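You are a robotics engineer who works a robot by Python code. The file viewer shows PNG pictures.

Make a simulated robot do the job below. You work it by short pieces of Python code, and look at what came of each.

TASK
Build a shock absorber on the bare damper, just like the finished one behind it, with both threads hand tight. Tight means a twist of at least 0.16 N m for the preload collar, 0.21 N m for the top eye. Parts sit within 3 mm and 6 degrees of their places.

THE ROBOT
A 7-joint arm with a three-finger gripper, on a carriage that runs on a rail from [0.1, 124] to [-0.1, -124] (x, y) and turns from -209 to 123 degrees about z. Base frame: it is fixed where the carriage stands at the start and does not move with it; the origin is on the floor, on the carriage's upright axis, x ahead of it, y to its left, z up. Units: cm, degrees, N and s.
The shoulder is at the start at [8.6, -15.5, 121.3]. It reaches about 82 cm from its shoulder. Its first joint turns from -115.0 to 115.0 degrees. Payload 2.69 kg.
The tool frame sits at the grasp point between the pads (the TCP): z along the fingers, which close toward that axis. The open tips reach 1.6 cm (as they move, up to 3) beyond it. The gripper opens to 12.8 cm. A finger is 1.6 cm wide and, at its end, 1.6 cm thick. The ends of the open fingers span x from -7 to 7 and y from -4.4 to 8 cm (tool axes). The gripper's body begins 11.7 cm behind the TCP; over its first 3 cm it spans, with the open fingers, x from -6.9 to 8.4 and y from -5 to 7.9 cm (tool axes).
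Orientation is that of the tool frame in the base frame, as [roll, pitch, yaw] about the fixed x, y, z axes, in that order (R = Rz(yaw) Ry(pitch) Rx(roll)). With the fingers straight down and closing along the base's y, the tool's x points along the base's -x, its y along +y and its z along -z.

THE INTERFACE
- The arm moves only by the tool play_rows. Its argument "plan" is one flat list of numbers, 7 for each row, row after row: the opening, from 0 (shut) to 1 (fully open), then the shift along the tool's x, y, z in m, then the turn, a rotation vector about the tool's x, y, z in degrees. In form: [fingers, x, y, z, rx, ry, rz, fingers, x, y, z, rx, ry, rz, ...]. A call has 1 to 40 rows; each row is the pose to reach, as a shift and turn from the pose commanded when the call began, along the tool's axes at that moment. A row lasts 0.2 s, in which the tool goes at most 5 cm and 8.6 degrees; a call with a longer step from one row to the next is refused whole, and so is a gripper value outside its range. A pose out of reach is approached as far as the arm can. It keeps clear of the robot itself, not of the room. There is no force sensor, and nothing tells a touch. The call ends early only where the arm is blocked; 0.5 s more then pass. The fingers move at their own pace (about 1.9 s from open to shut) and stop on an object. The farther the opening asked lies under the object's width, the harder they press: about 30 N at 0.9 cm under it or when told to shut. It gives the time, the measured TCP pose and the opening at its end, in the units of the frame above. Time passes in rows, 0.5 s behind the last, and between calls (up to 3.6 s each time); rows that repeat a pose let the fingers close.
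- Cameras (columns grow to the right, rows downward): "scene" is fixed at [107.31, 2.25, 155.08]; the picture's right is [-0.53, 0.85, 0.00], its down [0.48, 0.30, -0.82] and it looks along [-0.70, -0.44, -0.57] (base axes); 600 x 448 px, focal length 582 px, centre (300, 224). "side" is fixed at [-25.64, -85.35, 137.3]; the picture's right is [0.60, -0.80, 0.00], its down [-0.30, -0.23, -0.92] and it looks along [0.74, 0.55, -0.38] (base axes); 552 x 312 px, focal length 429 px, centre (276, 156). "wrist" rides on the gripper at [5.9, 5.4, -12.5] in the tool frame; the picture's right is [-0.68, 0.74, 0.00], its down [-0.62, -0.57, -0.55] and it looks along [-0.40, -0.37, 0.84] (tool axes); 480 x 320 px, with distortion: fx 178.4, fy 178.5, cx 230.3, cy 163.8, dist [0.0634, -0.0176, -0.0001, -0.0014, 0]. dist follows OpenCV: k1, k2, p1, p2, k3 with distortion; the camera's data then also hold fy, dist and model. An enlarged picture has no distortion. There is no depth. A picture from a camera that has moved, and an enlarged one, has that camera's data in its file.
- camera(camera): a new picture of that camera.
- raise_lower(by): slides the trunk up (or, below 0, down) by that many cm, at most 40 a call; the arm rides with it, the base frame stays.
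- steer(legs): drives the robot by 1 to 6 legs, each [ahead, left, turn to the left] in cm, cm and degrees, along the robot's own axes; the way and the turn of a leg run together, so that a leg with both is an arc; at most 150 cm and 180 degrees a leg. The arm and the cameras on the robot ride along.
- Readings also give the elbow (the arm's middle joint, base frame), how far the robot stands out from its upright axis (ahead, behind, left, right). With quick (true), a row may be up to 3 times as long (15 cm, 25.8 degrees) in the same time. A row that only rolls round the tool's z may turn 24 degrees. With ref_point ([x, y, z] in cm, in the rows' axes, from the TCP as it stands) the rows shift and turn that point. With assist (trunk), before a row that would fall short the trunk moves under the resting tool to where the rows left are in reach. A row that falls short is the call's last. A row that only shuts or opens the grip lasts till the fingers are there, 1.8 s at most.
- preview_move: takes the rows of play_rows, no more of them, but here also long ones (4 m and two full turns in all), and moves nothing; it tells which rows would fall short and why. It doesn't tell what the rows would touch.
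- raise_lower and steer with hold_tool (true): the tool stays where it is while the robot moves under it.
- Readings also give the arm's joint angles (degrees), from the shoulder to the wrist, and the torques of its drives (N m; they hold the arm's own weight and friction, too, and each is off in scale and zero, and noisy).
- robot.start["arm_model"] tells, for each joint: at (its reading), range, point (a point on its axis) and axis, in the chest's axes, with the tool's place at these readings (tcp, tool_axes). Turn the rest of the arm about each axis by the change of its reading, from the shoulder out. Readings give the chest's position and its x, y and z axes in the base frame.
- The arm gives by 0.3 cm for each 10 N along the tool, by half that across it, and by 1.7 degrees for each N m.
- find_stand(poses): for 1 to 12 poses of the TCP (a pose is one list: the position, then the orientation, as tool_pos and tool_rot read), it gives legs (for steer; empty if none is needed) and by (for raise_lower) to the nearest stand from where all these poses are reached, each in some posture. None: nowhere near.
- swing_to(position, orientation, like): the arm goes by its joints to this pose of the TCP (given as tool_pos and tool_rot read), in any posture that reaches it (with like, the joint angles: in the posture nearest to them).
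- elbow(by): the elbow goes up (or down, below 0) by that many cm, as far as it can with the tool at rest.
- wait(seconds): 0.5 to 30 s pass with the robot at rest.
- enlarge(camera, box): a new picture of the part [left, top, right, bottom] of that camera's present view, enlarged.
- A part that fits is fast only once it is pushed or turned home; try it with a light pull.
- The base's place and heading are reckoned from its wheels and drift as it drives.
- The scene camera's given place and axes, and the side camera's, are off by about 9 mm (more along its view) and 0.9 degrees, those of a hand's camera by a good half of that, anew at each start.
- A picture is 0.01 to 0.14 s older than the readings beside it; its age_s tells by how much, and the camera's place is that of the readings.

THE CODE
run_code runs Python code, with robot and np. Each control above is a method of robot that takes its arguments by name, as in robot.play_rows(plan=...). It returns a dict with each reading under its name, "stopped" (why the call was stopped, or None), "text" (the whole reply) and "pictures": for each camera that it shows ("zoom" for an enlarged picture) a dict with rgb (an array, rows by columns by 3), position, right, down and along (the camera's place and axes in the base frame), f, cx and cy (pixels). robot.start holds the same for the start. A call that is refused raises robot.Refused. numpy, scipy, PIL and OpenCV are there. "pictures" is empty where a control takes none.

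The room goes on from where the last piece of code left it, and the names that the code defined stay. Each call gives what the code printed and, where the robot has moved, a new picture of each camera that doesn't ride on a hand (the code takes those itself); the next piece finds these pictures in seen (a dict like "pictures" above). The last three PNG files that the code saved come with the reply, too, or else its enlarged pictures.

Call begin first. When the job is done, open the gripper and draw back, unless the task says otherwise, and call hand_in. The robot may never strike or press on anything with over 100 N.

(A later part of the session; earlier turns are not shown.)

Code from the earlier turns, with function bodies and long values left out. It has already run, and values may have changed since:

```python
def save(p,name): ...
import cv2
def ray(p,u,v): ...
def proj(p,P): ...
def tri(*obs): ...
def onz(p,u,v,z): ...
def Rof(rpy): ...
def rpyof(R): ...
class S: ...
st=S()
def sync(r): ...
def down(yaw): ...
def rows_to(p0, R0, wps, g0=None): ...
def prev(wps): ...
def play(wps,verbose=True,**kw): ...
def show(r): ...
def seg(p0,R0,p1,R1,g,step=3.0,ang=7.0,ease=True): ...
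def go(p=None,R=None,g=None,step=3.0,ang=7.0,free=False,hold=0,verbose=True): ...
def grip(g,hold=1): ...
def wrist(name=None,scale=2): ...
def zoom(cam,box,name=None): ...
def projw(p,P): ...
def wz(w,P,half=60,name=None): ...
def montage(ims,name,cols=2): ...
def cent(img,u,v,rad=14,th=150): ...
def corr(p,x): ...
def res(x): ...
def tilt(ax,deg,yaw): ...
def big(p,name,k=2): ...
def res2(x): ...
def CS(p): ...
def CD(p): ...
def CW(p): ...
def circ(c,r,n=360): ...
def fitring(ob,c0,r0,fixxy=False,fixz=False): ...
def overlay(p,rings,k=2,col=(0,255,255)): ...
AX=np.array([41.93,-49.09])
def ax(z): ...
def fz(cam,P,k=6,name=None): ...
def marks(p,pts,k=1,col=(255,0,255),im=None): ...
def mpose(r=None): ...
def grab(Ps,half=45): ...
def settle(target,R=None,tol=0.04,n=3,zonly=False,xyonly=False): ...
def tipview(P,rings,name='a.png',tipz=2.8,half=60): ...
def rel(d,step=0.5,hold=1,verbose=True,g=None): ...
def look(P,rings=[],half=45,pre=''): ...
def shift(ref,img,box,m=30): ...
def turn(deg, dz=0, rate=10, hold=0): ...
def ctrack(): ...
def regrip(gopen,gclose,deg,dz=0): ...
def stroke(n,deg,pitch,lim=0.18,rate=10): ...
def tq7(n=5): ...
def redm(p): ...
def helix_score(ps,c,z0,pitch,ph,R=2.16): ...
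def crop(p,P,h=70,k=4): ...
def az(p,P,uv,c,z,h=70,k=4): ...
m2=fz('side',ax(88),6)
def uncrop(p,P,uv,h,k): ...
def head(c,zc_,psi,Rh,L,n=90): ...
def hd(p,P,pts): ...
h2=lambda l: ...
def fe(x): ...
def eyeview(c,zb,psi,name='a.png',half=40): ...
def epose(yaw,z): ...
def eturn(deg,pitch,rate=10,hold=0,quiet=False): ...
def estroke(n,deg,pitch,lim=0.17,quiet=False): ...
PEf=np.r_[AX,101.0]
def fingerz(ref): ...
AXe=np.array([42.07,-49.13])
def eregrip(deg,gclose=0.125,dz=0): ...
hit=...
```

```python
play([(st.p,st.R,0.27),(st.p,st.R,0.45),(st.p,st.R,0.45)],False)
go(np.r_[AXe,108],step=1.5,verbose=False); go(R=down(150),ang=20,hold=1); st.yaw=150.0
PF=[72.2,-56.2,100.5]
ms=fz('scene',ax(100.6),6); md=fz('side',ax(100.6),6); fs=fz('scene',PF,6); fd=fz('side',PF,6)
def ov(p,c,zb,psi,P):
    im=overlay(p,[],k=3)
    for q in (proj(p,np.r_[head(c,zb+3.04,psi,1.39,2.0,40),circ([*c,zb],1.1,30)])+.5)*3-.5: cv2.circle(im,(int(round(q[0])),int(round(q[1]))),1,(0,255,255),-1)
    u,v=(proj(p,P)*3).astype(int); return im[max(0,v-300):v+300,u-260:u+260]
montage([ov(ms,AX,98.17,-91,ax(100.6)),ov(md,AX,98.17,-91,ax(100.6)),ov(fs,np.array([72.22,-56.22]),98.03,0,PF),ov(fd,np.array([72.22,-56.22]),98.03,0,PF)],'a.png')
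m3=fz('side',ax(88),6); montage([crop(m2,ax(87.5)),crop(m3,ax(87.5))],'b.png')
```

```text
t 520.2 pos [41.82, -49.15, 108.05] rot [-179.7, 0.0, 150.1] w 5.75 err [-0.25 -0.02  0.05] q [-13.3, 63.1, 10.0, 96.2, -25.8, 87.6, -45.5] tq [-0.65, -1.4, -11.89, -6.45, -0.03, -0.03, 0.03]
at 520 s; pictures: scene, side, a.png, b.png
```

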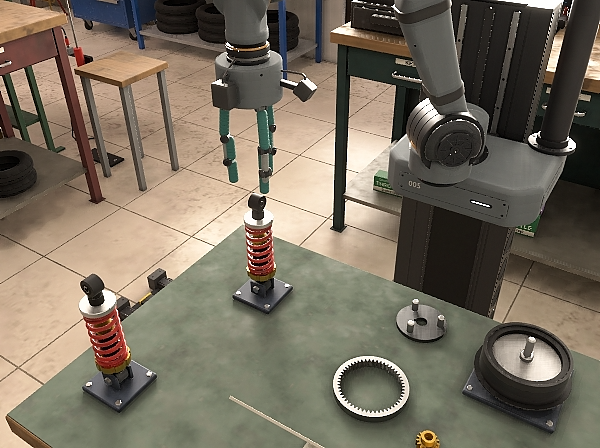

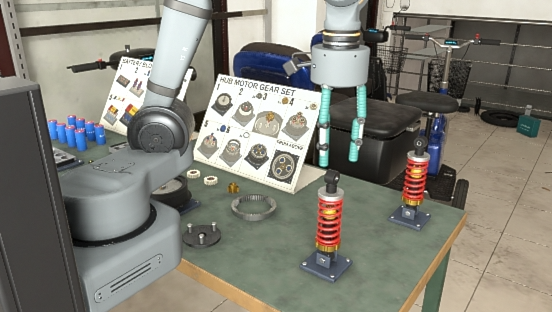

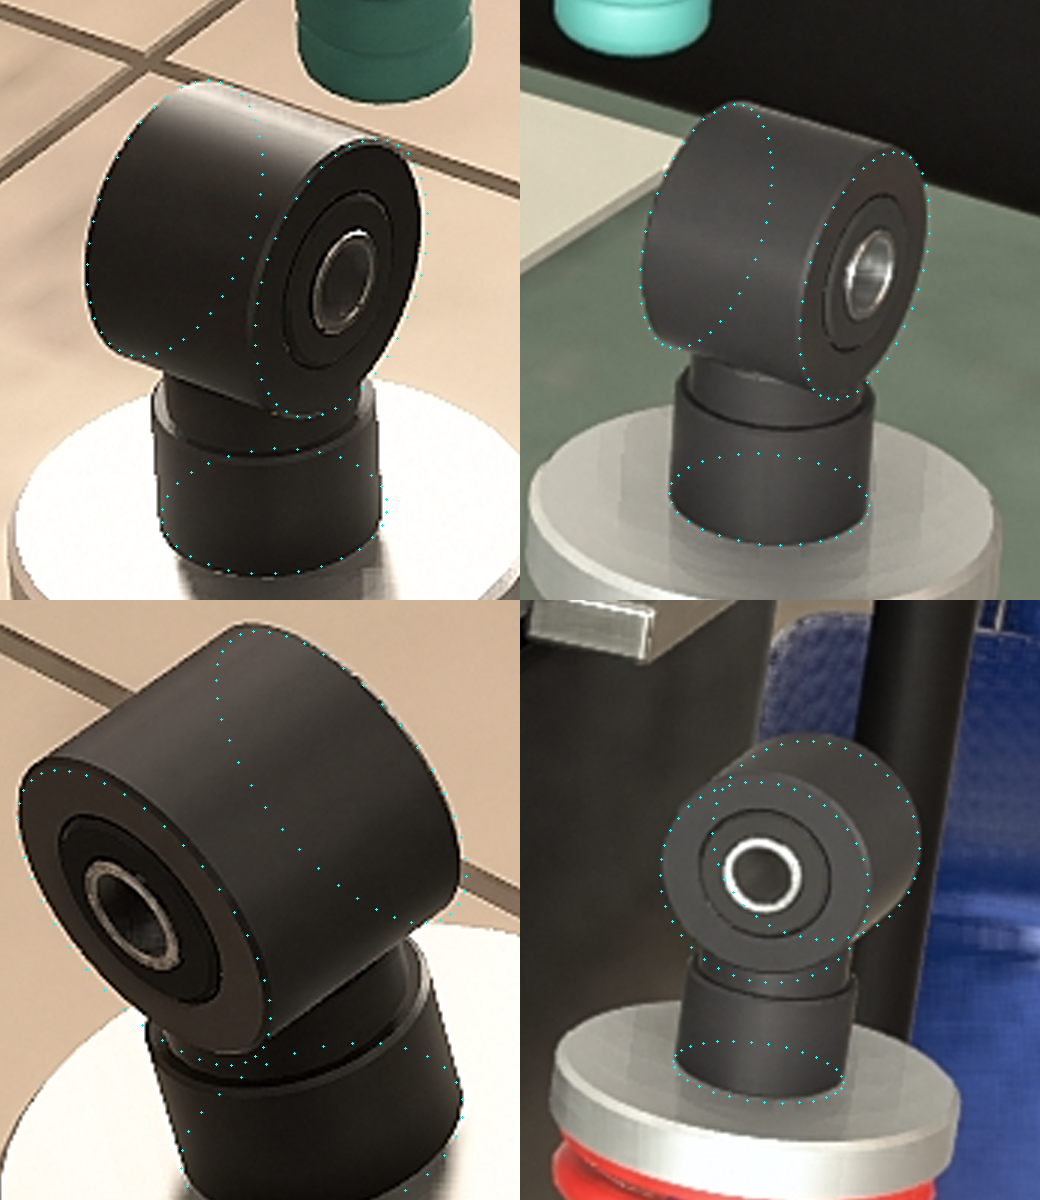

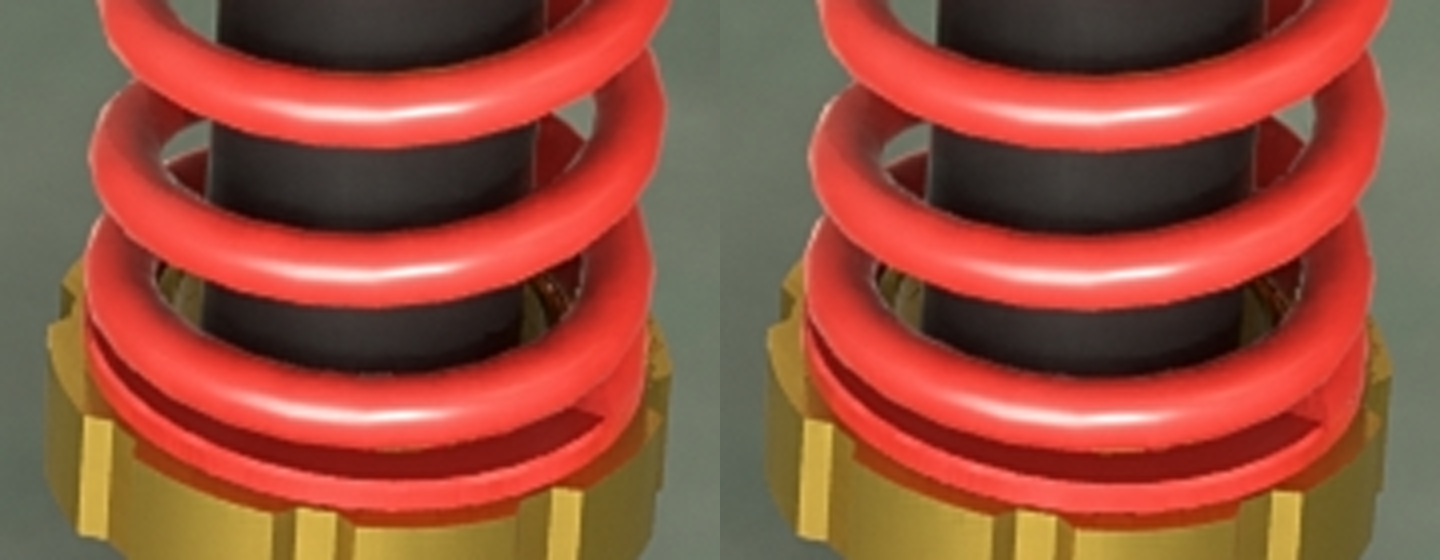

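```python
st.h=-1891.0; st.tot=1891
def egrab(yaw,z,gclose=0.11):
    fd=[yaw-90+120*k for k in range(3)]; off=[((f-(st.h+90))+90)%180-90 for f in fd]; k=int(np.argmin(np.abs(off))); assert abs(off[k])<3,off
    st.et=down(yaw).T@(-0.12*np.array([np.cos(np.radians(fd[k])),np.sin(np.radians(fd[k])),0]))
    go(R=down(yaw),ang=20,g=0.4,verbose=False); st.yaw=float(yaw)
    go(*epose(yaw,z),step=1.0,hold=1)
    r=play([(st.p,st.R,0.25),(st.p,st.R,0.19)]+[(st.p,st.R,gclose)]*2,True)
egrab(89,101.78)
def collar_moved():
    b=fz('side',ax(88),6); return shift(m3['rgb'],b['rgb'],(258,218,330,245),m=12)[0]
for i in range(8):
    r=eturn(-5 if i<4 else -10,0.15); d=collar_moved(); print('   collar',d)
    if abs(d[0])>0.7: break
E8=eyeview(AX,98.2,st.h)
```

```text
t 523.9 pos [41.87, -49.23, 101.98] rot [-179.8, 0.0, 88.9] w 5.1 err [-0.32 -0.1   0.2 ] q [-27.0, 79.0, 20.3, 97.2, -20.6, 73.6, 18.6] tq [-1.29, -0.57, -15.4, -5.97, -0.04, -0.06, 0.05]
t 526.1 pos [42.03, -49.11, 101.8] rot [-180.0, -0.2, 88.9] w 2.53 err [-0.16  0.02  0.02] q [-27.0, 78.8, 20.4, 97.2, -20.4, 73.8, 18.6] tq [0.44, 0.6, -15.03, -6.83, -1.07, -0.43, 0.0]
tot 1886 yaw 94.0 lag -0.9 zc 101.78 err [-0.08  0.09  0.16] w 2.53 q7 14.5 tq [0.41, 0.93, -15.54, -6.72, -1.59, -0.79, -0.21]
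   collar [0.01 0.  ]
tot 1881 yaw 99.0 lag -0.9 zc 101.78 err [-0.08  0.1   0.15] w 2.53 q7 9.9 tq [0.79, 1.35, -14.87, -6.14, -1.8, -0.57, -0.24]
   collar [-0.   -0.01]
tot 1876 yaw 104.0 lag -0.7 zc 101.79 err [-0.09  0.1   0.14] w 2.53 q7 4.7 tq [1.05, 0.84, -14.74, -5.72, -1.7, -0.5, -0.23]
   collar [ 0.01 -0.03]
tot 1871 yaw 109.0 lag -0.7 zc 101.79 err [-0.09  0.1   0.15] w 2.53 q7 -0.1 tq [1.05, 0.82, -14.54, -5.94, -1.76, -0.46, -0.23]
   collar [ 0.   -0.04]
tot 1861 yaw 119.0 lag -0.9 zc 101.79 err [-0.09  0.09  0.15] w 2.53 q7 -9.7 tq [0.56, 0.04, -14.74, -6.38, -1.18, -0.42, -0.22]
   collar [ 0.01 -0.08]
tot 1851 yaw 129.0 lag -0.8 zc 101.80 err [-0.18  0.02 -0.04] w 2.53 q7 -19.7 tq [0.03, -0.17, -13.77, -5.48, -1.34, -0.07, -0.18]
   collar [ 0.01 -0.11]
tot 1841 yaw 139.0 lag -0.8 zc 101.80 err [-0.19  0.01 -0.04] w 2.53 q7 -29.5 tq [0.5, 0.07, -14.4, -6.4, -1.28, -0.45, -0.17]
   collar [ 0.01 -0.14]
tot 1831 yaw 149.0 lag -0.5 zc 101.80 err [-0.19 -0.   -0.03] w 2.53 q7 -39.6 tq [0.39, -0.01, -14.27, -6.02, -1.27, -0.45, -0.16]
   collar [-0.01 -0.19]
at 530 s; pictures: scene, side, a.png
```

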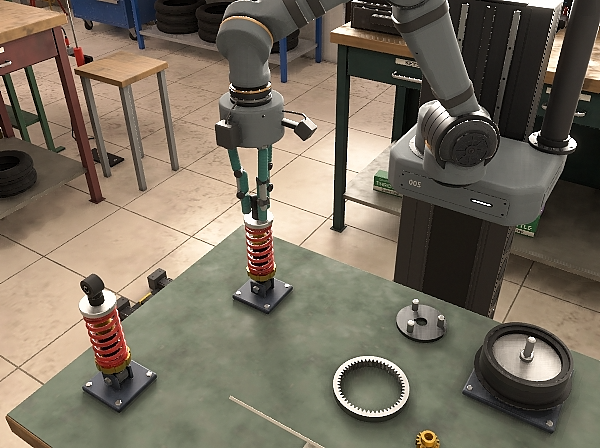

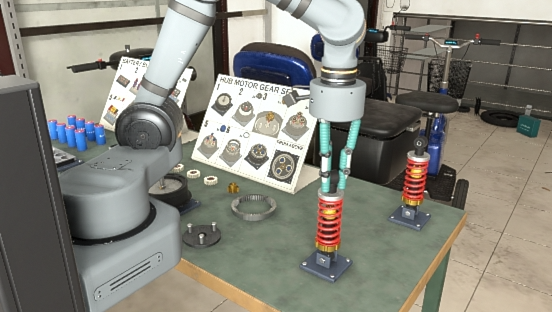

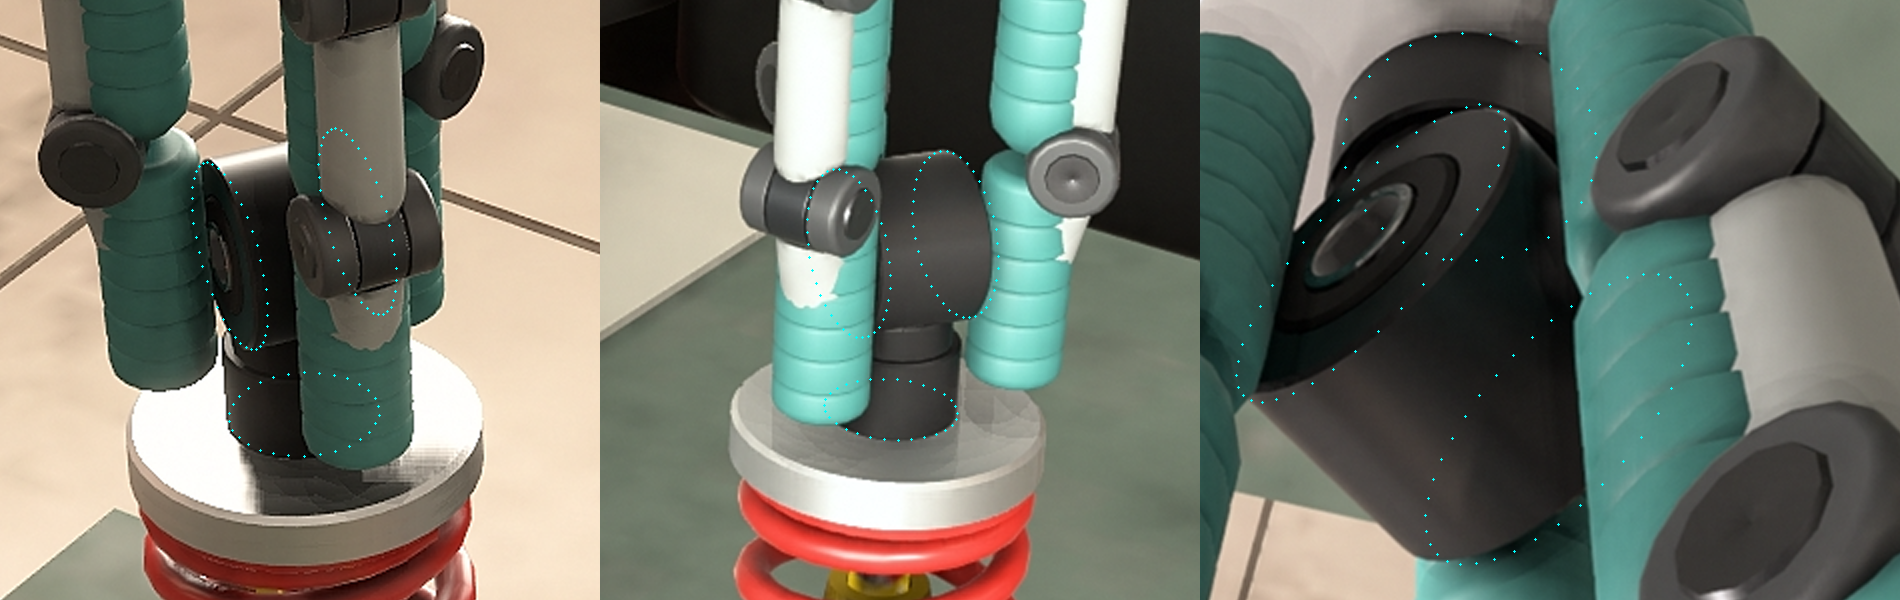

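```python
for i in range(8):
    r=eturn(-15,0.15,quiet=True); d=collar_moved(); print(st.tot,r['joint torques'][6],d)
    assert abs(d[0])<0.7
for s_ in range(5):
    eregrip(-300)
    ts=[eturn(-60,0.15,quiet=True)['joint torques'][6] for i in range(5)]; print(st.tot,ts,st.p[2])
E8=eyeview(AX,98.95-0.15*st.tot/360,st.h)
```

```text
1816 -0.11 [ 0.01 -0.27]
1801 -0.08 [ 0.01 -0.37]
1786 -0.06 [-0.   -0.45]
1771 -0.04 [ 0.02 -0.57]
1756 0.01 [-0.01 -0.66]
1741 0.0 [-0.01 -0.68]
1726 0.01 [-0.02 -0.68]
1711 0.0 [-0.01 -0.68]
open tq [-1.16, -1.13, -15.47, -6.14, -0.08, -0.1, -0.02] err [-0.29  0.08  0.16]
closed w 2.6 tq [0.17, -0.05, -15.47, -7.29, -0.77, -0.44, 0.05] err [-0.18  0.09  0.01]
1411 [0.02, 0.0, -0.02, -0.02, 0.02] 101.97999999999996
open tq [-0.83, -1.28, -16.24, -6.15, -0.12, -0.04, 0.01] err [-0.27 -0.06  0.17]
closed w 2.6 tq [-0.69, 0.59, -15.95, -5.1, -0.7, 0.23, 0.02] err [-0.12  0.06  0.14]
1111 [-0.03, 0.02, 0.01, -0.02, 0.01] 102.10499999999999
open tq [-0.61, -1.49, -15.89, -6.67, -0.2, 0.03, 0.02] err [-0.18 -0.04  0.23]
closed w 2.54 tq [-0.61, 0.3, -15.33, -5.37, -0.79, 0.19, 0.06] err [-0.19  0.08  0.11]
811 [-0.02, -0.01, 0.02, 0.0, -0.01] 102.23000000000002
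open tq [-0.8, -1.44, -15.56, -6.68, -0.17, 0.04, 0.01] err [-0.28 -0.01  0.16]
closed w 2.6 tq [-0.04, 0.38, -15.46, -6.35, -0.94, -0.13, 0.03] err [-0.27  0.15  0.14]
511 [0.02, 0.0, 0.01, -0.01, 0.02] 102.35500000000005
open tq [-1.08, -1.07, -15.88, -6.11, -0.17, -0.05, -0.01] err [-0.28 -0.11  0.17]
closed w 2.6 tq [-0.32, 1.03, -15.48, -5.13, -1.2, 0.17, 0.02] err [-0.1   0.12  0.15]
211 [0.01, -0.02, 0.03, 0.02, 0.02] 102.48000000000008
at 612 s; pictures: scene, side, a.png
```

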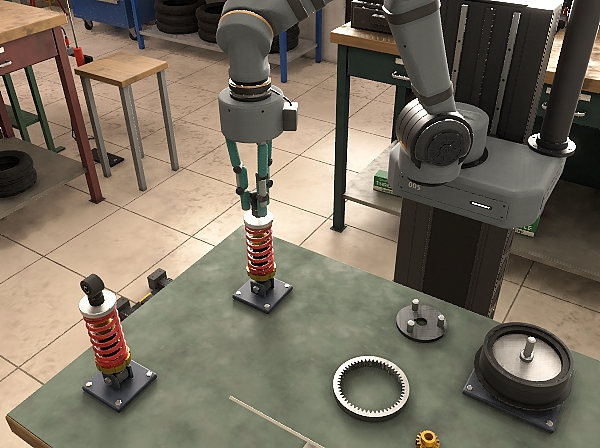

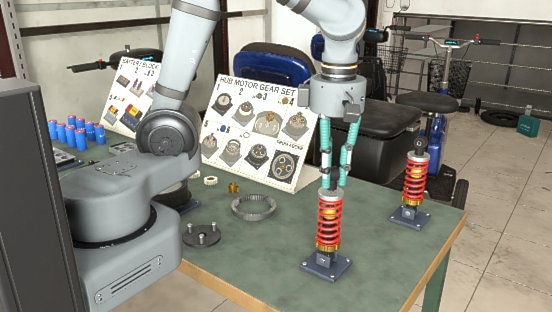

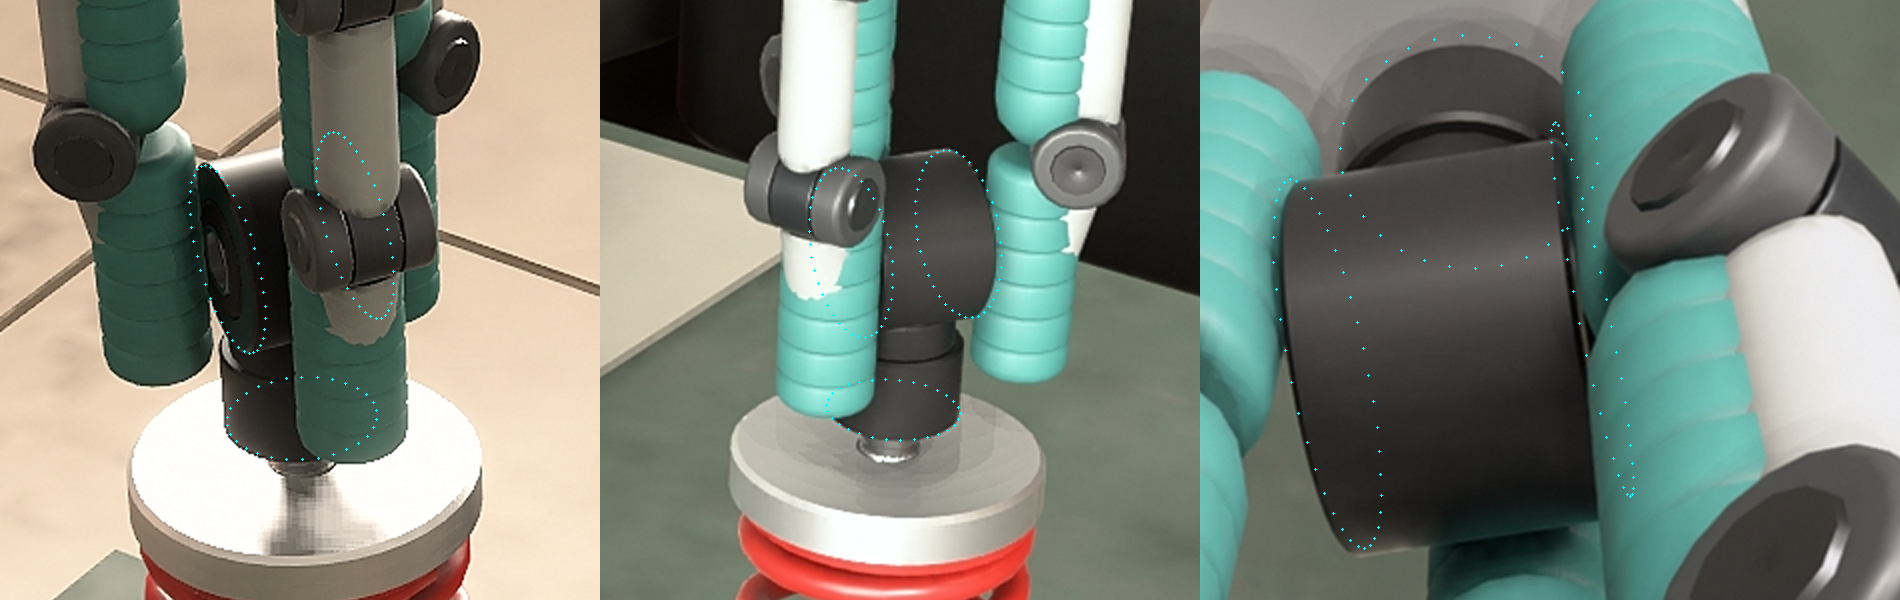

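```python
eregrip(-60,dz=-0.05); eturn(-60,0.15)
eregrip(-300,dz=-0.05)
rel([0,0,0.08],verbose=False)
for i in range(9): eturn(-30,0.15)
eturn(-6,0.15)
b0=fz('side',PEf,6)
for i in range(3):
    r=rel([0,0,0.15],step=0.1,hold=1); b1=fz('side',PEf,6); d=shift(b0['rgb'],b1['rgb'],(255,110,300,150),m=25)[0]/28; print('eye moved',d)
    if -d[1]<0.15*(i+1)-0.2: break
E9=eyeview(AX,99.4,st.h); print(st.tot,st.h,st.yaw,st.p)
```

```text
open tq [-0.63, -1.54, -12.23, -6.26, -0.11, 0.04, -0.01] err [-0.32  0.02  0.05]
closed w 2.61 tq [-0.54, -0.01, -11.1, -4.58, -0.79, 0.26, 0.04] err [-0.22 -0.1   0.23]
tot 151 yaw 269.0 lag -0.1 zc 102.46 err [ 0.04 -0.12  0.23] w 2.61 q7 -157.1 tq [0.19, 0.35, -11.29, -3.5, -1.43, 0.64, -0.03]
open tq [-1.3, -0.64, -15.66, -6.09, -0.1, -0.09, 0.0] err [-0.36 -0.11  0.14]
closed w 2.57 tq [-0.02, 0.81, -16.05, -6.42, -1.11, 0.03, 0.04] err [-0.17  0.08  0.25]
tot 121 yaw -1.0 lag 0.0 zc 102.50 err [-0.15  0.08  0.17] w 2.57 q7 107.6 tq [-0.29, 0.87, -16.35, -6.45, -1.04, -0.2, -0.02]
tot 91 yaw 29.0 lag -0.1 zc 102.51 err [0.01 0.07 0.05] w 2.57 q7 78.0 tq [0.66, 1.18, -15.5, -5.26, -1.58, 0.27, 0.0]
tot 61 yaw 59.0 lag -0.1 zc 102.52 err [0.01 0.09 0.05] w 2.57 q7 48.6 tq [0.96, 1.6, -15.61, -6.27, -1.41, -0.25, 0.01]
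tot 31 yaw 89.0 lag -0.2 zc 102.54 err [-0.05  0.08  0.09] w 2.57 q7 18.5 tq [0.33, 1.74, -15.57, -6.37, -1.7, -0.41, 0.0]
tot 1 yaw 119.0 lag 0.0 zc 102.55 err [-0.07  0.1   0.09] w 2.57 q7 -11.2 tq [0.83, 0.98, -14.78, -5.85, -1.57, -0.06, 0.01]
tot -29 yaw 149.0 lag -0.1 zc 102.56 err [-0.07  0.06  0.17] w 2.57 q7 -40.5 tq [0.54, 0.95, -13.89, -6.14, -1.28, -0.24, 0.02]
tot -59 yaw 179.0 lag 0.0 zc 102.57 err [-0.07  0.13  0.14] w 2.57 q7 -69.4 tq [0.08, 0.42, -13.18, -7.19, -1.31, -0.42, 0.06]
tot -89 yaw 209.0 lag 0.1 zc 102.59 err [-0.26  0.16  0.22] w 2.57 q7 -98.6 tq [0.39, 1.14, -12.67, -5.7, -1.2, -0.16, 0.01]
tot -119 yaw 239.0 lag 0.1 zc 102.60 err [-0.17  0.02  0.04] w 2.57 q7 -128.7 tq [0.07, -0.05, -13.16, -6.04, -0.74, -0.14, 0.02]
tot -125 yaw 245.0 lag -0.1 zc 102.60 err [-0.18  0.02  0.06] w 2.57 q7 -134.4 tq [0.72, 1.39, -12.79, -5.57, -1.44, -0.22, 0.02]
t 635.3 pos [41.93, -48.91, 102.78] rot [-179.9, 0.2, -115.1] w 2.57 err [-0.24  0.15  0.03] q [-10.6, 59.8, 11.2, 107.2, -19.8, 72.5, -134.4] tq [0.57, 1.21, -13.07, -5.84, -1.35, -0.1, 0.02]
eye moved [-0.02 -0.07]
t 636.1 pos [41.89, -49.06, 103.03] rot [179.9, 0.1, -115.1] w 2.57 err [-0.28  0.    0.13] q [-10.5, 59.7, 11.1, 106.9, -20.3, 73.0, -134.4] tq [-1.35, -1.16, -12.43, -6.68, -0.16, -0.01, 0.07]
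eye moved [-0.01 -0.14]
t 636.8 pos [41.83, -49.08, 103.19] rot [179.9, 0.1, -115.1] w 2.57 err [-0.34 -0.02  0.14] q [-10.4, 59.5, 11.0, 106.6, -20.5, 73.6, -134.4] tq [-0.56, -1.24, -13.03, -6.82, -0.19, 0.03, -0.01]
eye moved [ 0.39 -0.33]
-125 125.0 245.0 [ 42.17 -49.06 103.05]
at 637 s; pictures: scene, side, a.png
```

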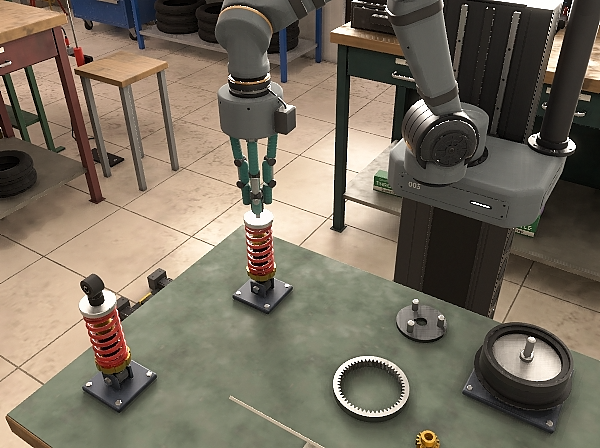

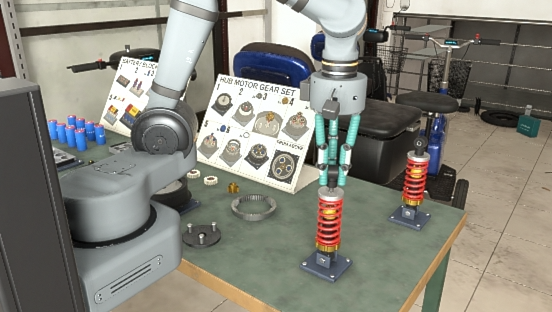

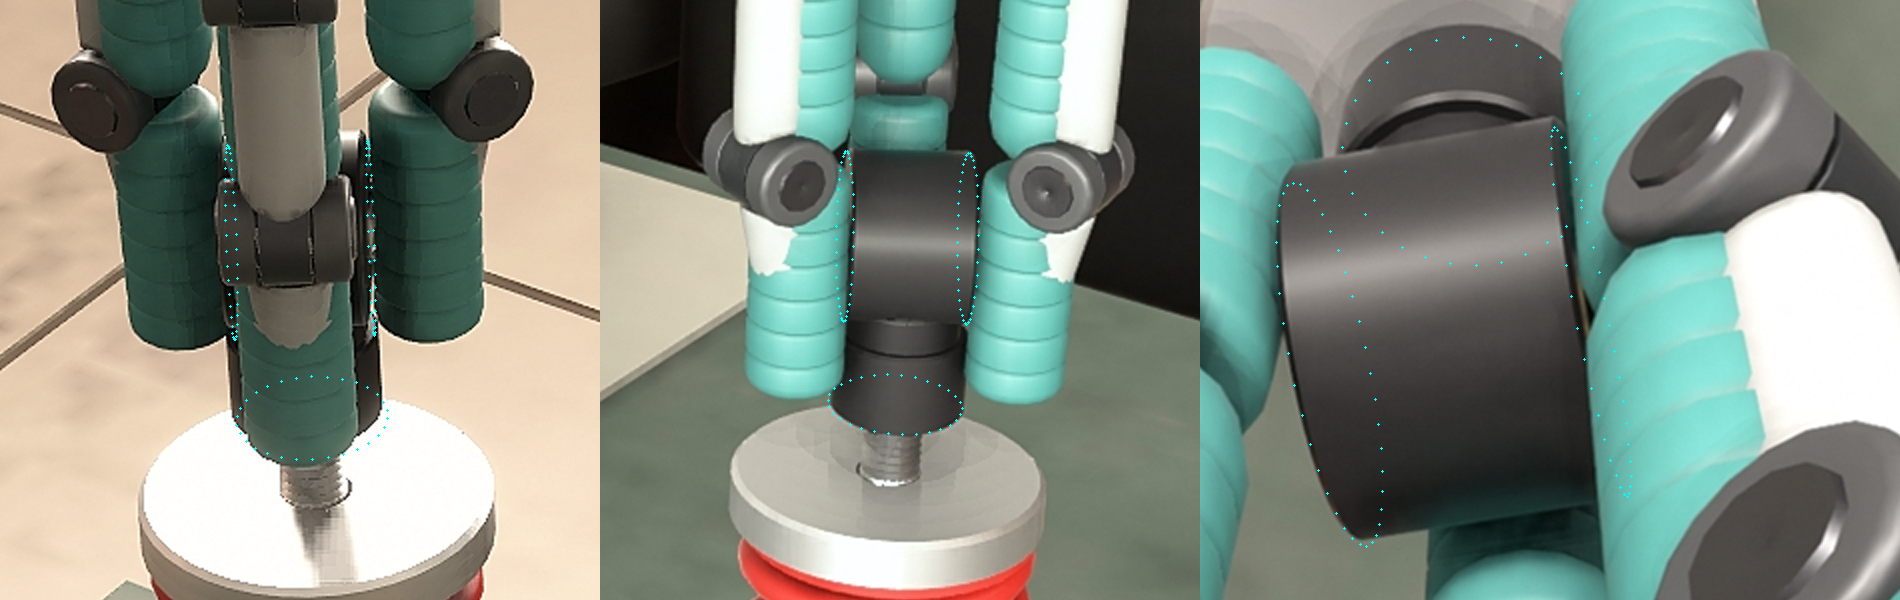

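```python
rel([0,0,1.0],step=0.4,verbose=False)
AXe=AXe+[0.11,0.11]
go(*epose(st.yaw,104.05),step=0.3,verbose=False)
go(*epose(st.yaw,103.1),step=0.3,hold=2)
E1=eyeview(AX,99.53,st.h)
```

```text
t 640.4 pos [41.94, -48.96, 103.38] rot [179.9, 0.0, -115.2] w 2.57 err [-0.34 -0.01  0.28] q [-10.4, 59.2, 10.8, 106.6, -20.5, 73.7, -134.2] tq [-0.81, -1.13, -12.42, -6.57, -0.08, -0.02, 0.03]
at 640 s; pictures: scene, side, a.png
```

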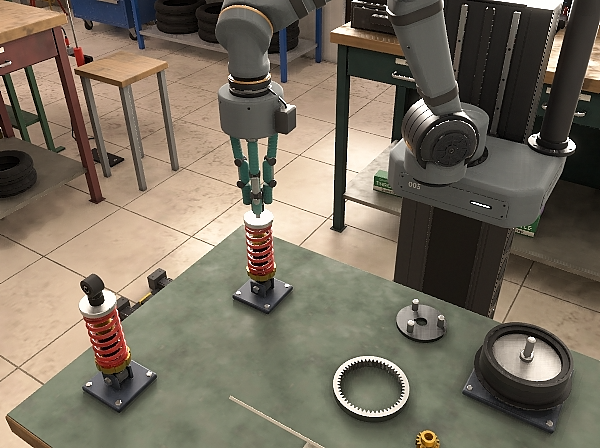

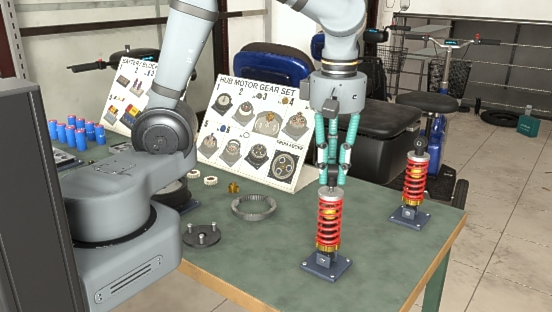

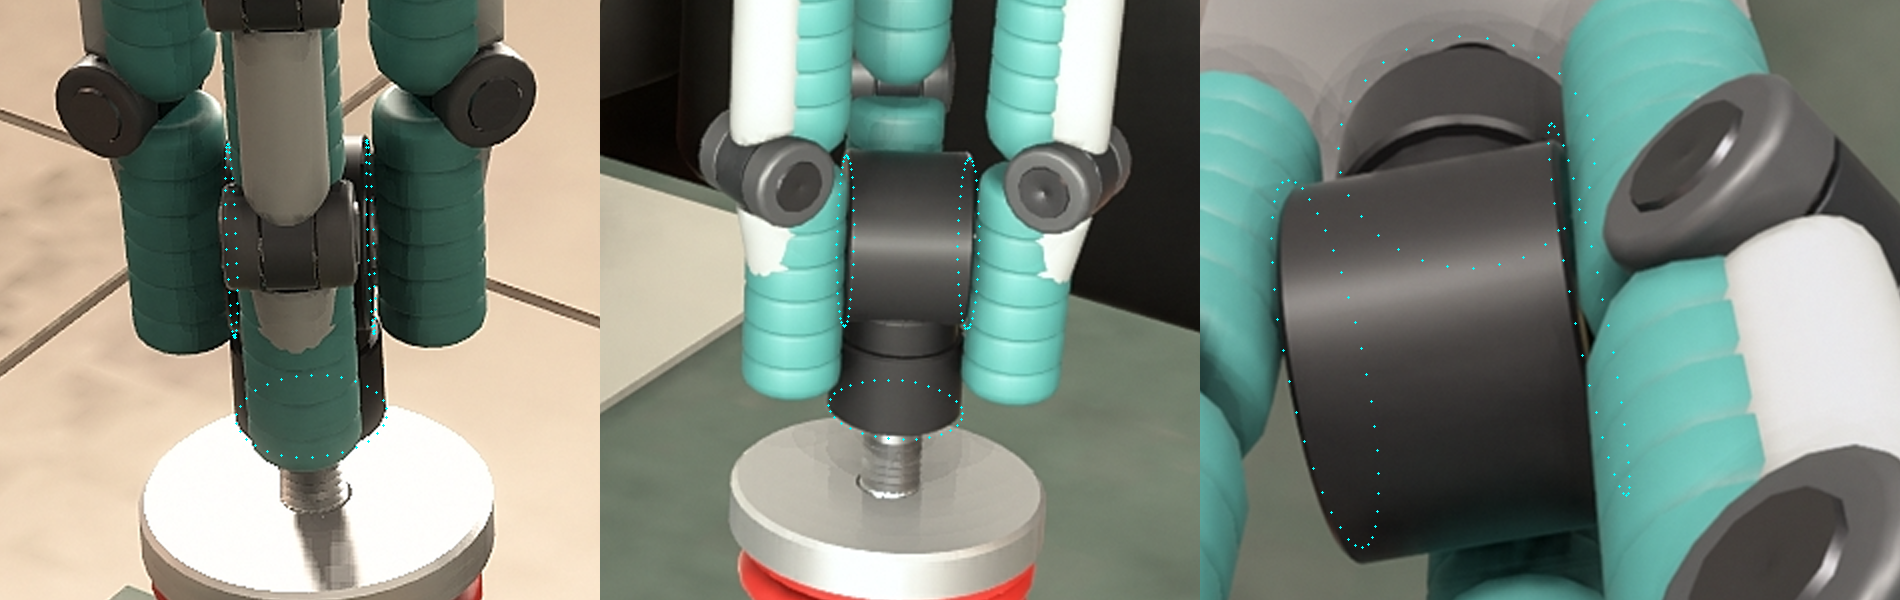

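```python
z0=st.p[2]; PE1=np.r_[AX,99.53+2]
for dz in [0.25,0.15,0.15,0.1,0.1,0.1,0.1]:
    r=rel([0,0,-dz],step=0.2,verbose=False)
    b=fz('side',PE1,6); d=shift(E1[1]['rgb'],b['rgb'],(195,75,245,120),m=45)
    print('   cmd',round(z0-st.p[2],2),'finger',d[0]/28,r['joint torques'])
    if (z0-st.p[2])-d[0][1]/28>0.12: print('contact'); break
zb=99.58-d[0][1]/28; print(zb,st.p)
E2=eyeview(AX,zb,st.h)
```

```text
cmd 0.25 finger [0.03 0.23] [-1.31, -0.57, -12.84, -6.11, -0.04, -0.08, 0.06]
   cmd 0.4 finger [-0.08  0.45] [-0.73, -0.98, -12.55, -6.34, -0.08, -0.06, 0.06]
   cmd 0.55 finger [-0.02  0.64] [-0.75, -0.7, -13.0, -6.27, -0.44, 0.22, 0.05]
   cmd 0.65 finger [-0.01  0.64] [-0.04, -0.12, -12.13, -6.03, -0.72, 0.05, 0.03]
   cmd 0.75 finger [-0.01  0.64] [0.12, 0.11, -11.27, -5.2, -0.88, 0.0, 0.03]
   cmd 0.85 finger [-0.01  0.64] [0.02, 0.28, -10.34, -4.17, -0.8, -0.09, 0.02]
contact
98.94138638162187 [ 42.28 -48.95 102.25]
at 644 s; pictures: scene, side, a.png
```

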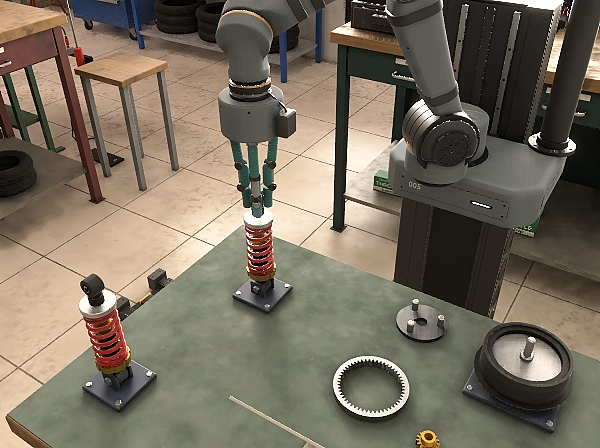

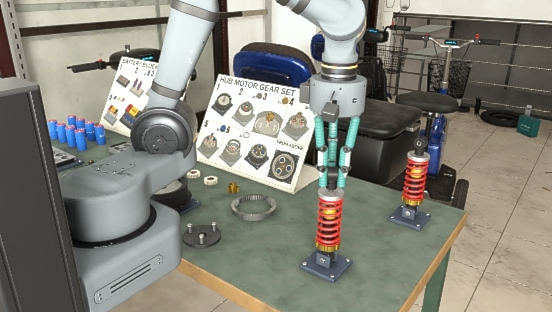

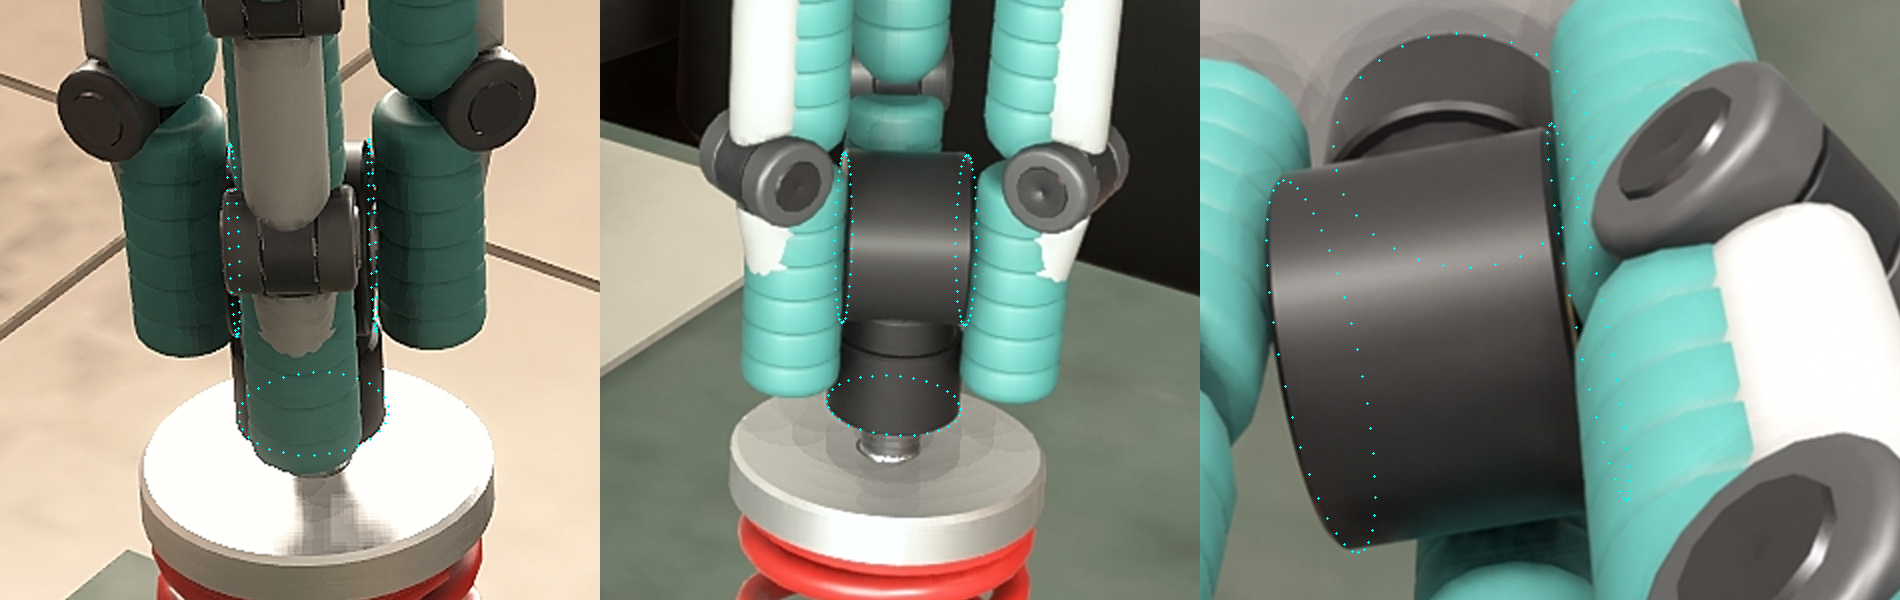

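```python
st.tot=0; rel([0,0,0.17],verbose=False)
estroke(9,30,0.15,quiet=True)
b0=fz('side',PEf,6)
r=rel([0,0,0.3],step=0.1,hold=2); b1=fz('side',PEf,6); d=shift(b0['rgb'],b1['rgb'],(245,180,300,225),m=20)[0]/28; print('pull: eye moved',d)
r=rel([0,0,-0.27],step=0.1,hold=1)
assert abs(d[1])<0.05
for s_ in range(4):
    eregrip(300,gclose=0.11)
    if estroke(10,30,0.15,quiet=True): break
E4=eyeview(AX,98.94-0.15*st.tot/360,st.h); print(st.tot,st.h,st.yaw,st.p)
```

```text
tot 270 tq7 [0.07, 0.07, 0.08, 0.07, 0.06, 0.07, 0.09, 0.09, 0.07] last [-1.06, 0.52, -14.79, -5.45, -0.72, 0.19, 0.07] err [-0.13 -0.04  0.2 ] w 2.57
t 654.2 pos [41.98, -48.96, 102.51] rot [179.9, -0.3, -25.3] w 2.57 err [-0.13 -0.04 -0.1 ] q [-32.1, 84.2, 21.5, 92.7, -21.8, 77.3, 131.3] tq [-0.29, 0.82, -18.38, -6.95, -1.16, 0.21, 0.05]
pull: eye moved [-0.02 -0.  ]
t 655.5 pos [41.98, -48.95, 102.51] rot [179.9, -0.3, -25.3] w 2.57 err [-0.13 -0.03  0.17] q [-32.1, 84.1, 21.7, 92.6, -21.8, 77.3, 131.5] tq [-0.73, 0.19, -15.33, -5.22, -0.64, 0.2, 0.03]
open tq [-1.34, -0.42, -11.42, -6.49, -0.1, 0.05, 0.05] err [-0.3  -0.04  0.13]
closed w 2.61 tq [0.19, 0.16, -11.82, -6.52, -0.84, -0.37, 0.03] err [-0.2   0.1   0.15]
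tot 570 tq7 [0.06, 0.06, 0.05, 0.05, 0.05, 0.07, 0.08, 0.06, 0.05, -0.03] last [-0.75, -1.47, -18.86, -8.5, 0.0, -0.1, -0.03] err [-0.25  0.07  0.05] w 2.61
open tq [-1.43, -0.24, -11.91, -5.96, -0.03, -0.08, 0.07] err [-0.26  0.    0.23]
closed w 2.48 tq [-1.35, -1.01, -11.5, -4.79, -0.14, 0.46, 0.03] err [-0.27 -0.12  0.21]
tot 870 tq7 [0.07, 0.06, 0.06, 0.08, 0.02, 0.08, 0.06, 0.07, 0.07, 0.06] last [-1.25, -0.25, -14.63, -5.64, -0.54, 0.24, 0.06] err [-0.22  0.02  0.26] w 2.48
open tq [-1.41, -0.46, -12.04, -5.93, -0.08, -0.07, 0.07] err [-0.4   0.03  0.24]
closed w 2.57 tq [-1.71, -0.42, -11.51, -4.56, 0.05, 0.44, 0.02] err [-0.31 -0.1   0.25]
tot 1170 tq7 [0.07, 0.06, 0.09, 0.06, 0.08, 0.08, 0.07, 0.04, 0.05, 0.07] last [-1.16, 0.15, -14.32, -5.54, -0.67, 0.19, 0.07] err [-0.14 -0.05  0.32] w 2.57
open tq [-1.16, -0.82, -11.64, -6.45, -0.11, 0.04, 0.06] err [-0.32  0.07  0.33]
closed w 2.62 tq [-0.66, -0.76, -11.79, -6.55, -0.2, -0.02, 0.02] err [-0.34  0.11  0.2 ]
tot 1470 tq7 [0.06, 0.06, 0.08, 0.09, 0.1, 0.07, 0.07, 0.06, 0.08, 0.03] last [-1.35, -0.18, -14.92, -6.1, -0.3, -0.08, 0.03] err [-0.24  0.05  0.3 ] w 2.62
1470 -1345.0 -25.0 [ 42.3  -49.01 101.84]
at 727 s; pictures: scene, side, a.png
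```

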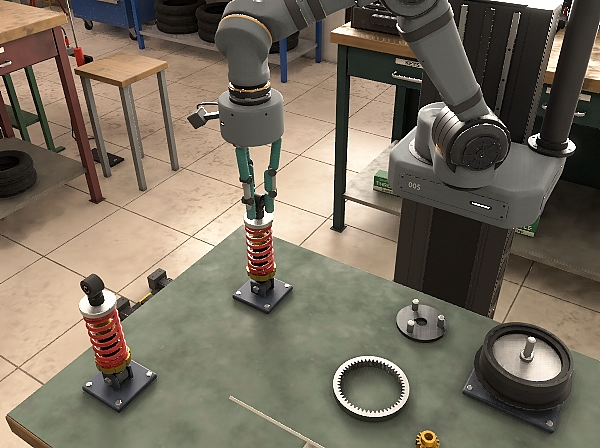

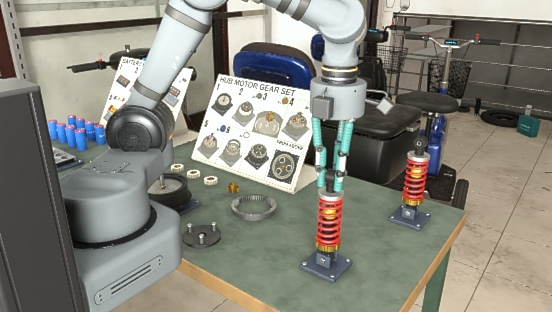

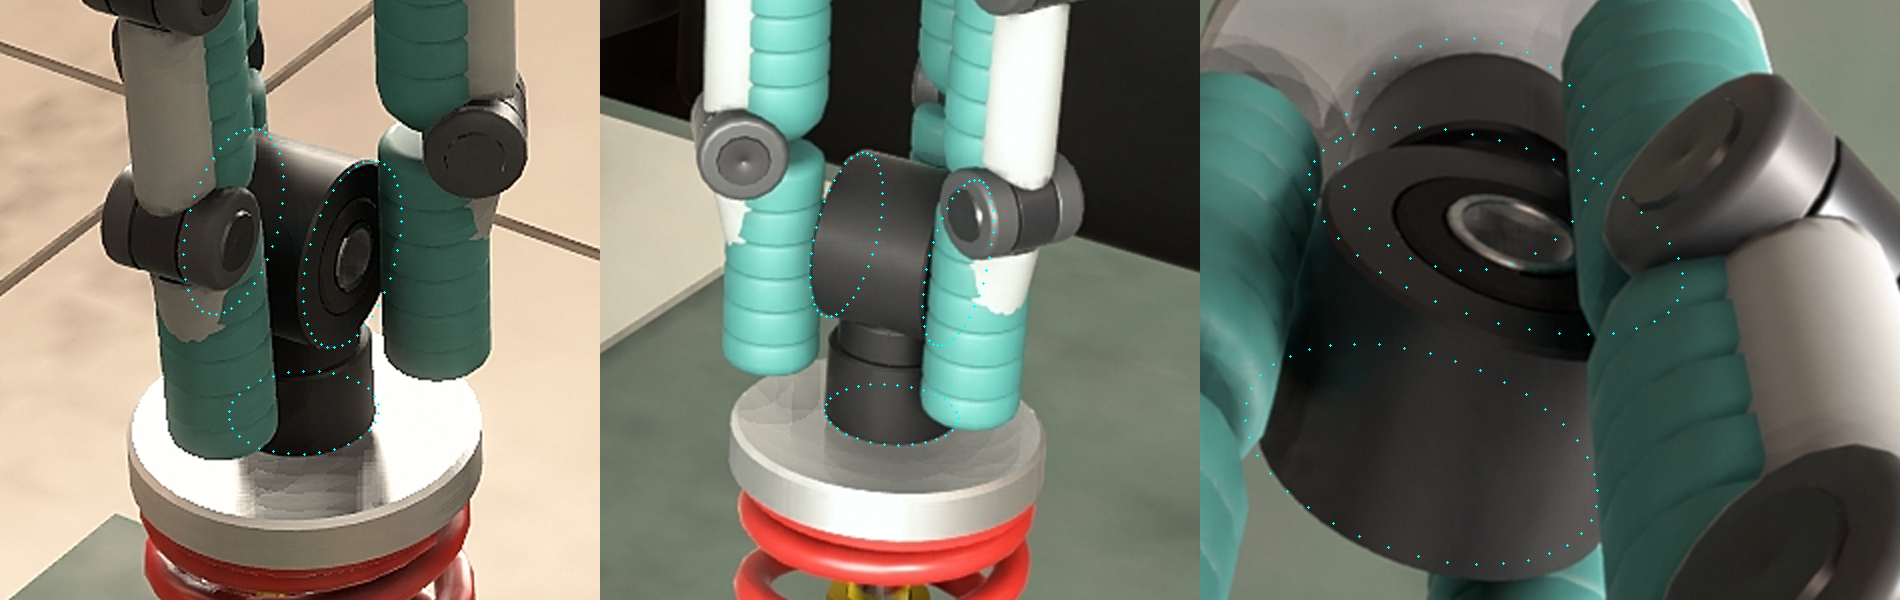

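```python
eregrip(300,gclose=0.11,dz=-0.2)
hit=estroke(12,20,0.15,quiet=True,lim=0.15)
print(st.tot,st.yaw)
if not hit:
    eregrip(240,gclose=0.0)
    for i in range(14):
        r=eturn(10,0.15); print('      collar',collar_moved())
        if r['joint torques'][6]>0.3: break
E5=eyeview(AX,98.2,st.h); print(st.tot,st.h,st.yaw,st.p)
```

```text
open tq [-1.64, -0.6, -12.58, -5.97, -0.1, -0.02, 0.05] err [-0.3  -0.01  0.32]
closed w 2.47 tq [-0.69, -0.64, -12.28, -5.79, -0.25, 0.04, 0.0] err [-0.27  0.01  0.32]
tot 1710 tq7 [0.0, 0.06, 0.01, 0.08, 0.07, 0.07, 0.07, 0.09, 0.07, 0.07, 0.04, 0.09] last [-0.9, 0.76, -14.13, -5.44, -0.89, 0.22, 0.09] err [-0.24 -0.03  0.25] w 2.47
1710 35.0
open tq [-0.82, -0.48, -12.31, -5.87, -0.04, -0.04, 0.04] err [-0.37  0.06  0.24]
closed w 2.59 tq [-0.7, -0.92, -11.58, -6.11, -0.2, 0.01, 0.04] err [-0.26  0.16  0.32]
tot 1720 yaw 265.0 lag -0.2 zc 101.53 err [-0.24  0.17  0.33] w 2.59 q7 -151.9 tq [-1.05, -0.86, -11.92, -6.45, -0.48, -0.02, 0.07]
      collar [-0.01 -0.68]
tot 1730 yaw 255.0 lag -0.1 zc 101.53 err [-0.23  0.18  0.32] w 2.59 q7 -142.4 tq [-0.58, 0.68, -13.31, -6.98, -0.7, -0.13, 0.06]
      collar [-0.01 -0.68]
tot 1740 yaw 245.0 lag -0.1 zc 101.52 err [-0.21  0.18  0.33] w 2.59 q7 -132.8 tq [-0.41, 1.07, -13.32, -6.98, -0.98, -0.18, 0.08]
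      collar [-0.   -0.68]
tot 1750 yaw 235.0 lag 0.1 zc 101.52 err [-0.2   0.18  0.32] w 2.59 q7 -123.2 tq [-0.42, 0.85, -13.35, -6.94, -0.85, -0.13, 0.06]
      collar [-0.01 -0.68]
tot 1760 yaw 225.0 lag 0.1 zc 101.52 err [-0.19  0.19  0.32] w 2.59 q7 -113.4 tq [-0.19, 0.92, -13.49, -7.07, -1.03, -0.21, 0.05]
      collar [-0.02 -0.69]
tot 1770 yaw 215.0 lag 0.0 zc 101.51 err [-0.17  0.18  0.33] w 2.59 q7 -104.9 tq [-0.33, 1.22, -14.4, -6.43, -0.94, -0.22, 0.09]
      collar [-0.01 -0.63]
tot 1780 yaw 205.0 lag 0.2 zc 101.51 err [-0.16  0.17  0.32] w 2.59 q7 -95.2 tq [-0.42, 0.99, -13.79, -6.83, -0.91, -0.04, 0.12]
      collar [-0.02 -0.58]
tot 1790 yaw 195.0 lag 0.2 zc 101.50 err [-0.15  0.16  0.33] w 2.59 q7 -85.4 tq [0.23, 2.08, -14.03, -6.64, -1.41, -0.17, 0.12]
      collar [-0.03 -0.51]
tot 1800 yaw 185.0 lag 0.0 zc 101.50 err [-0.14  0.16  0.33] w 2.59 q7 -75.2 tq [-0.27, 0.98, -14.48, -6.22, -0.97, 0.1, 0.14]
      collar [-0.07 -0.43]
tot 1810 yaw 175.0 lag 0.2 zc 101.50 err [-0.15 -0.02  0.26] w 2.59 q7 -65.5 tq [-0.28, 1.25, -14.32, -6.34, -0.84, 0.15, 0.16]
      collar [-0.07 -0.38]
tot 1820 yaw 165.0 lag 0.1 zc 101.49 err [-0.14 -0.02  0.27] w 2.59 q7 -55.8 tq [-0.26, 1.56, -14.35, -6.43, -1.0, 0.15, 0.18]
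      collar [-0.07 -0.31]
tot 1830 yaw 155.0 lag 0.4 zc 101.49 err [-0.16 -0.02  0.27] w 2.59 q7 -46.0 tq [0.03, 2.22, -14.74, -5.74, -1.24, 0.09, 0.24]
      collar [-0.08 -0.27]
tot 1840 yaw 145.0 lag 0.3 zc 101.48 err [-0.19 -0.09  0.41] w 2.59 q7 -36.1 tq [-0.24, 1.22, -14.56, -6.29, -1.02, 0.17, 0.25]
      collar [-0.08 -0.21]
tot 1850 yaw 135.0 lag 0.6 zc 101.48 err [-0.19 -0.09  0.41] w 2.59 q7 -26.2 tq [-0.21, 1.44, -14.43, -6.39, -0.85, 0.16, 0.28]
      collar [-0.09 -0.17]
1850 -1725.0 135.0 [ 42.06 -48.99 101.48]
at 760 s; pictures: scene, side, a.png
```

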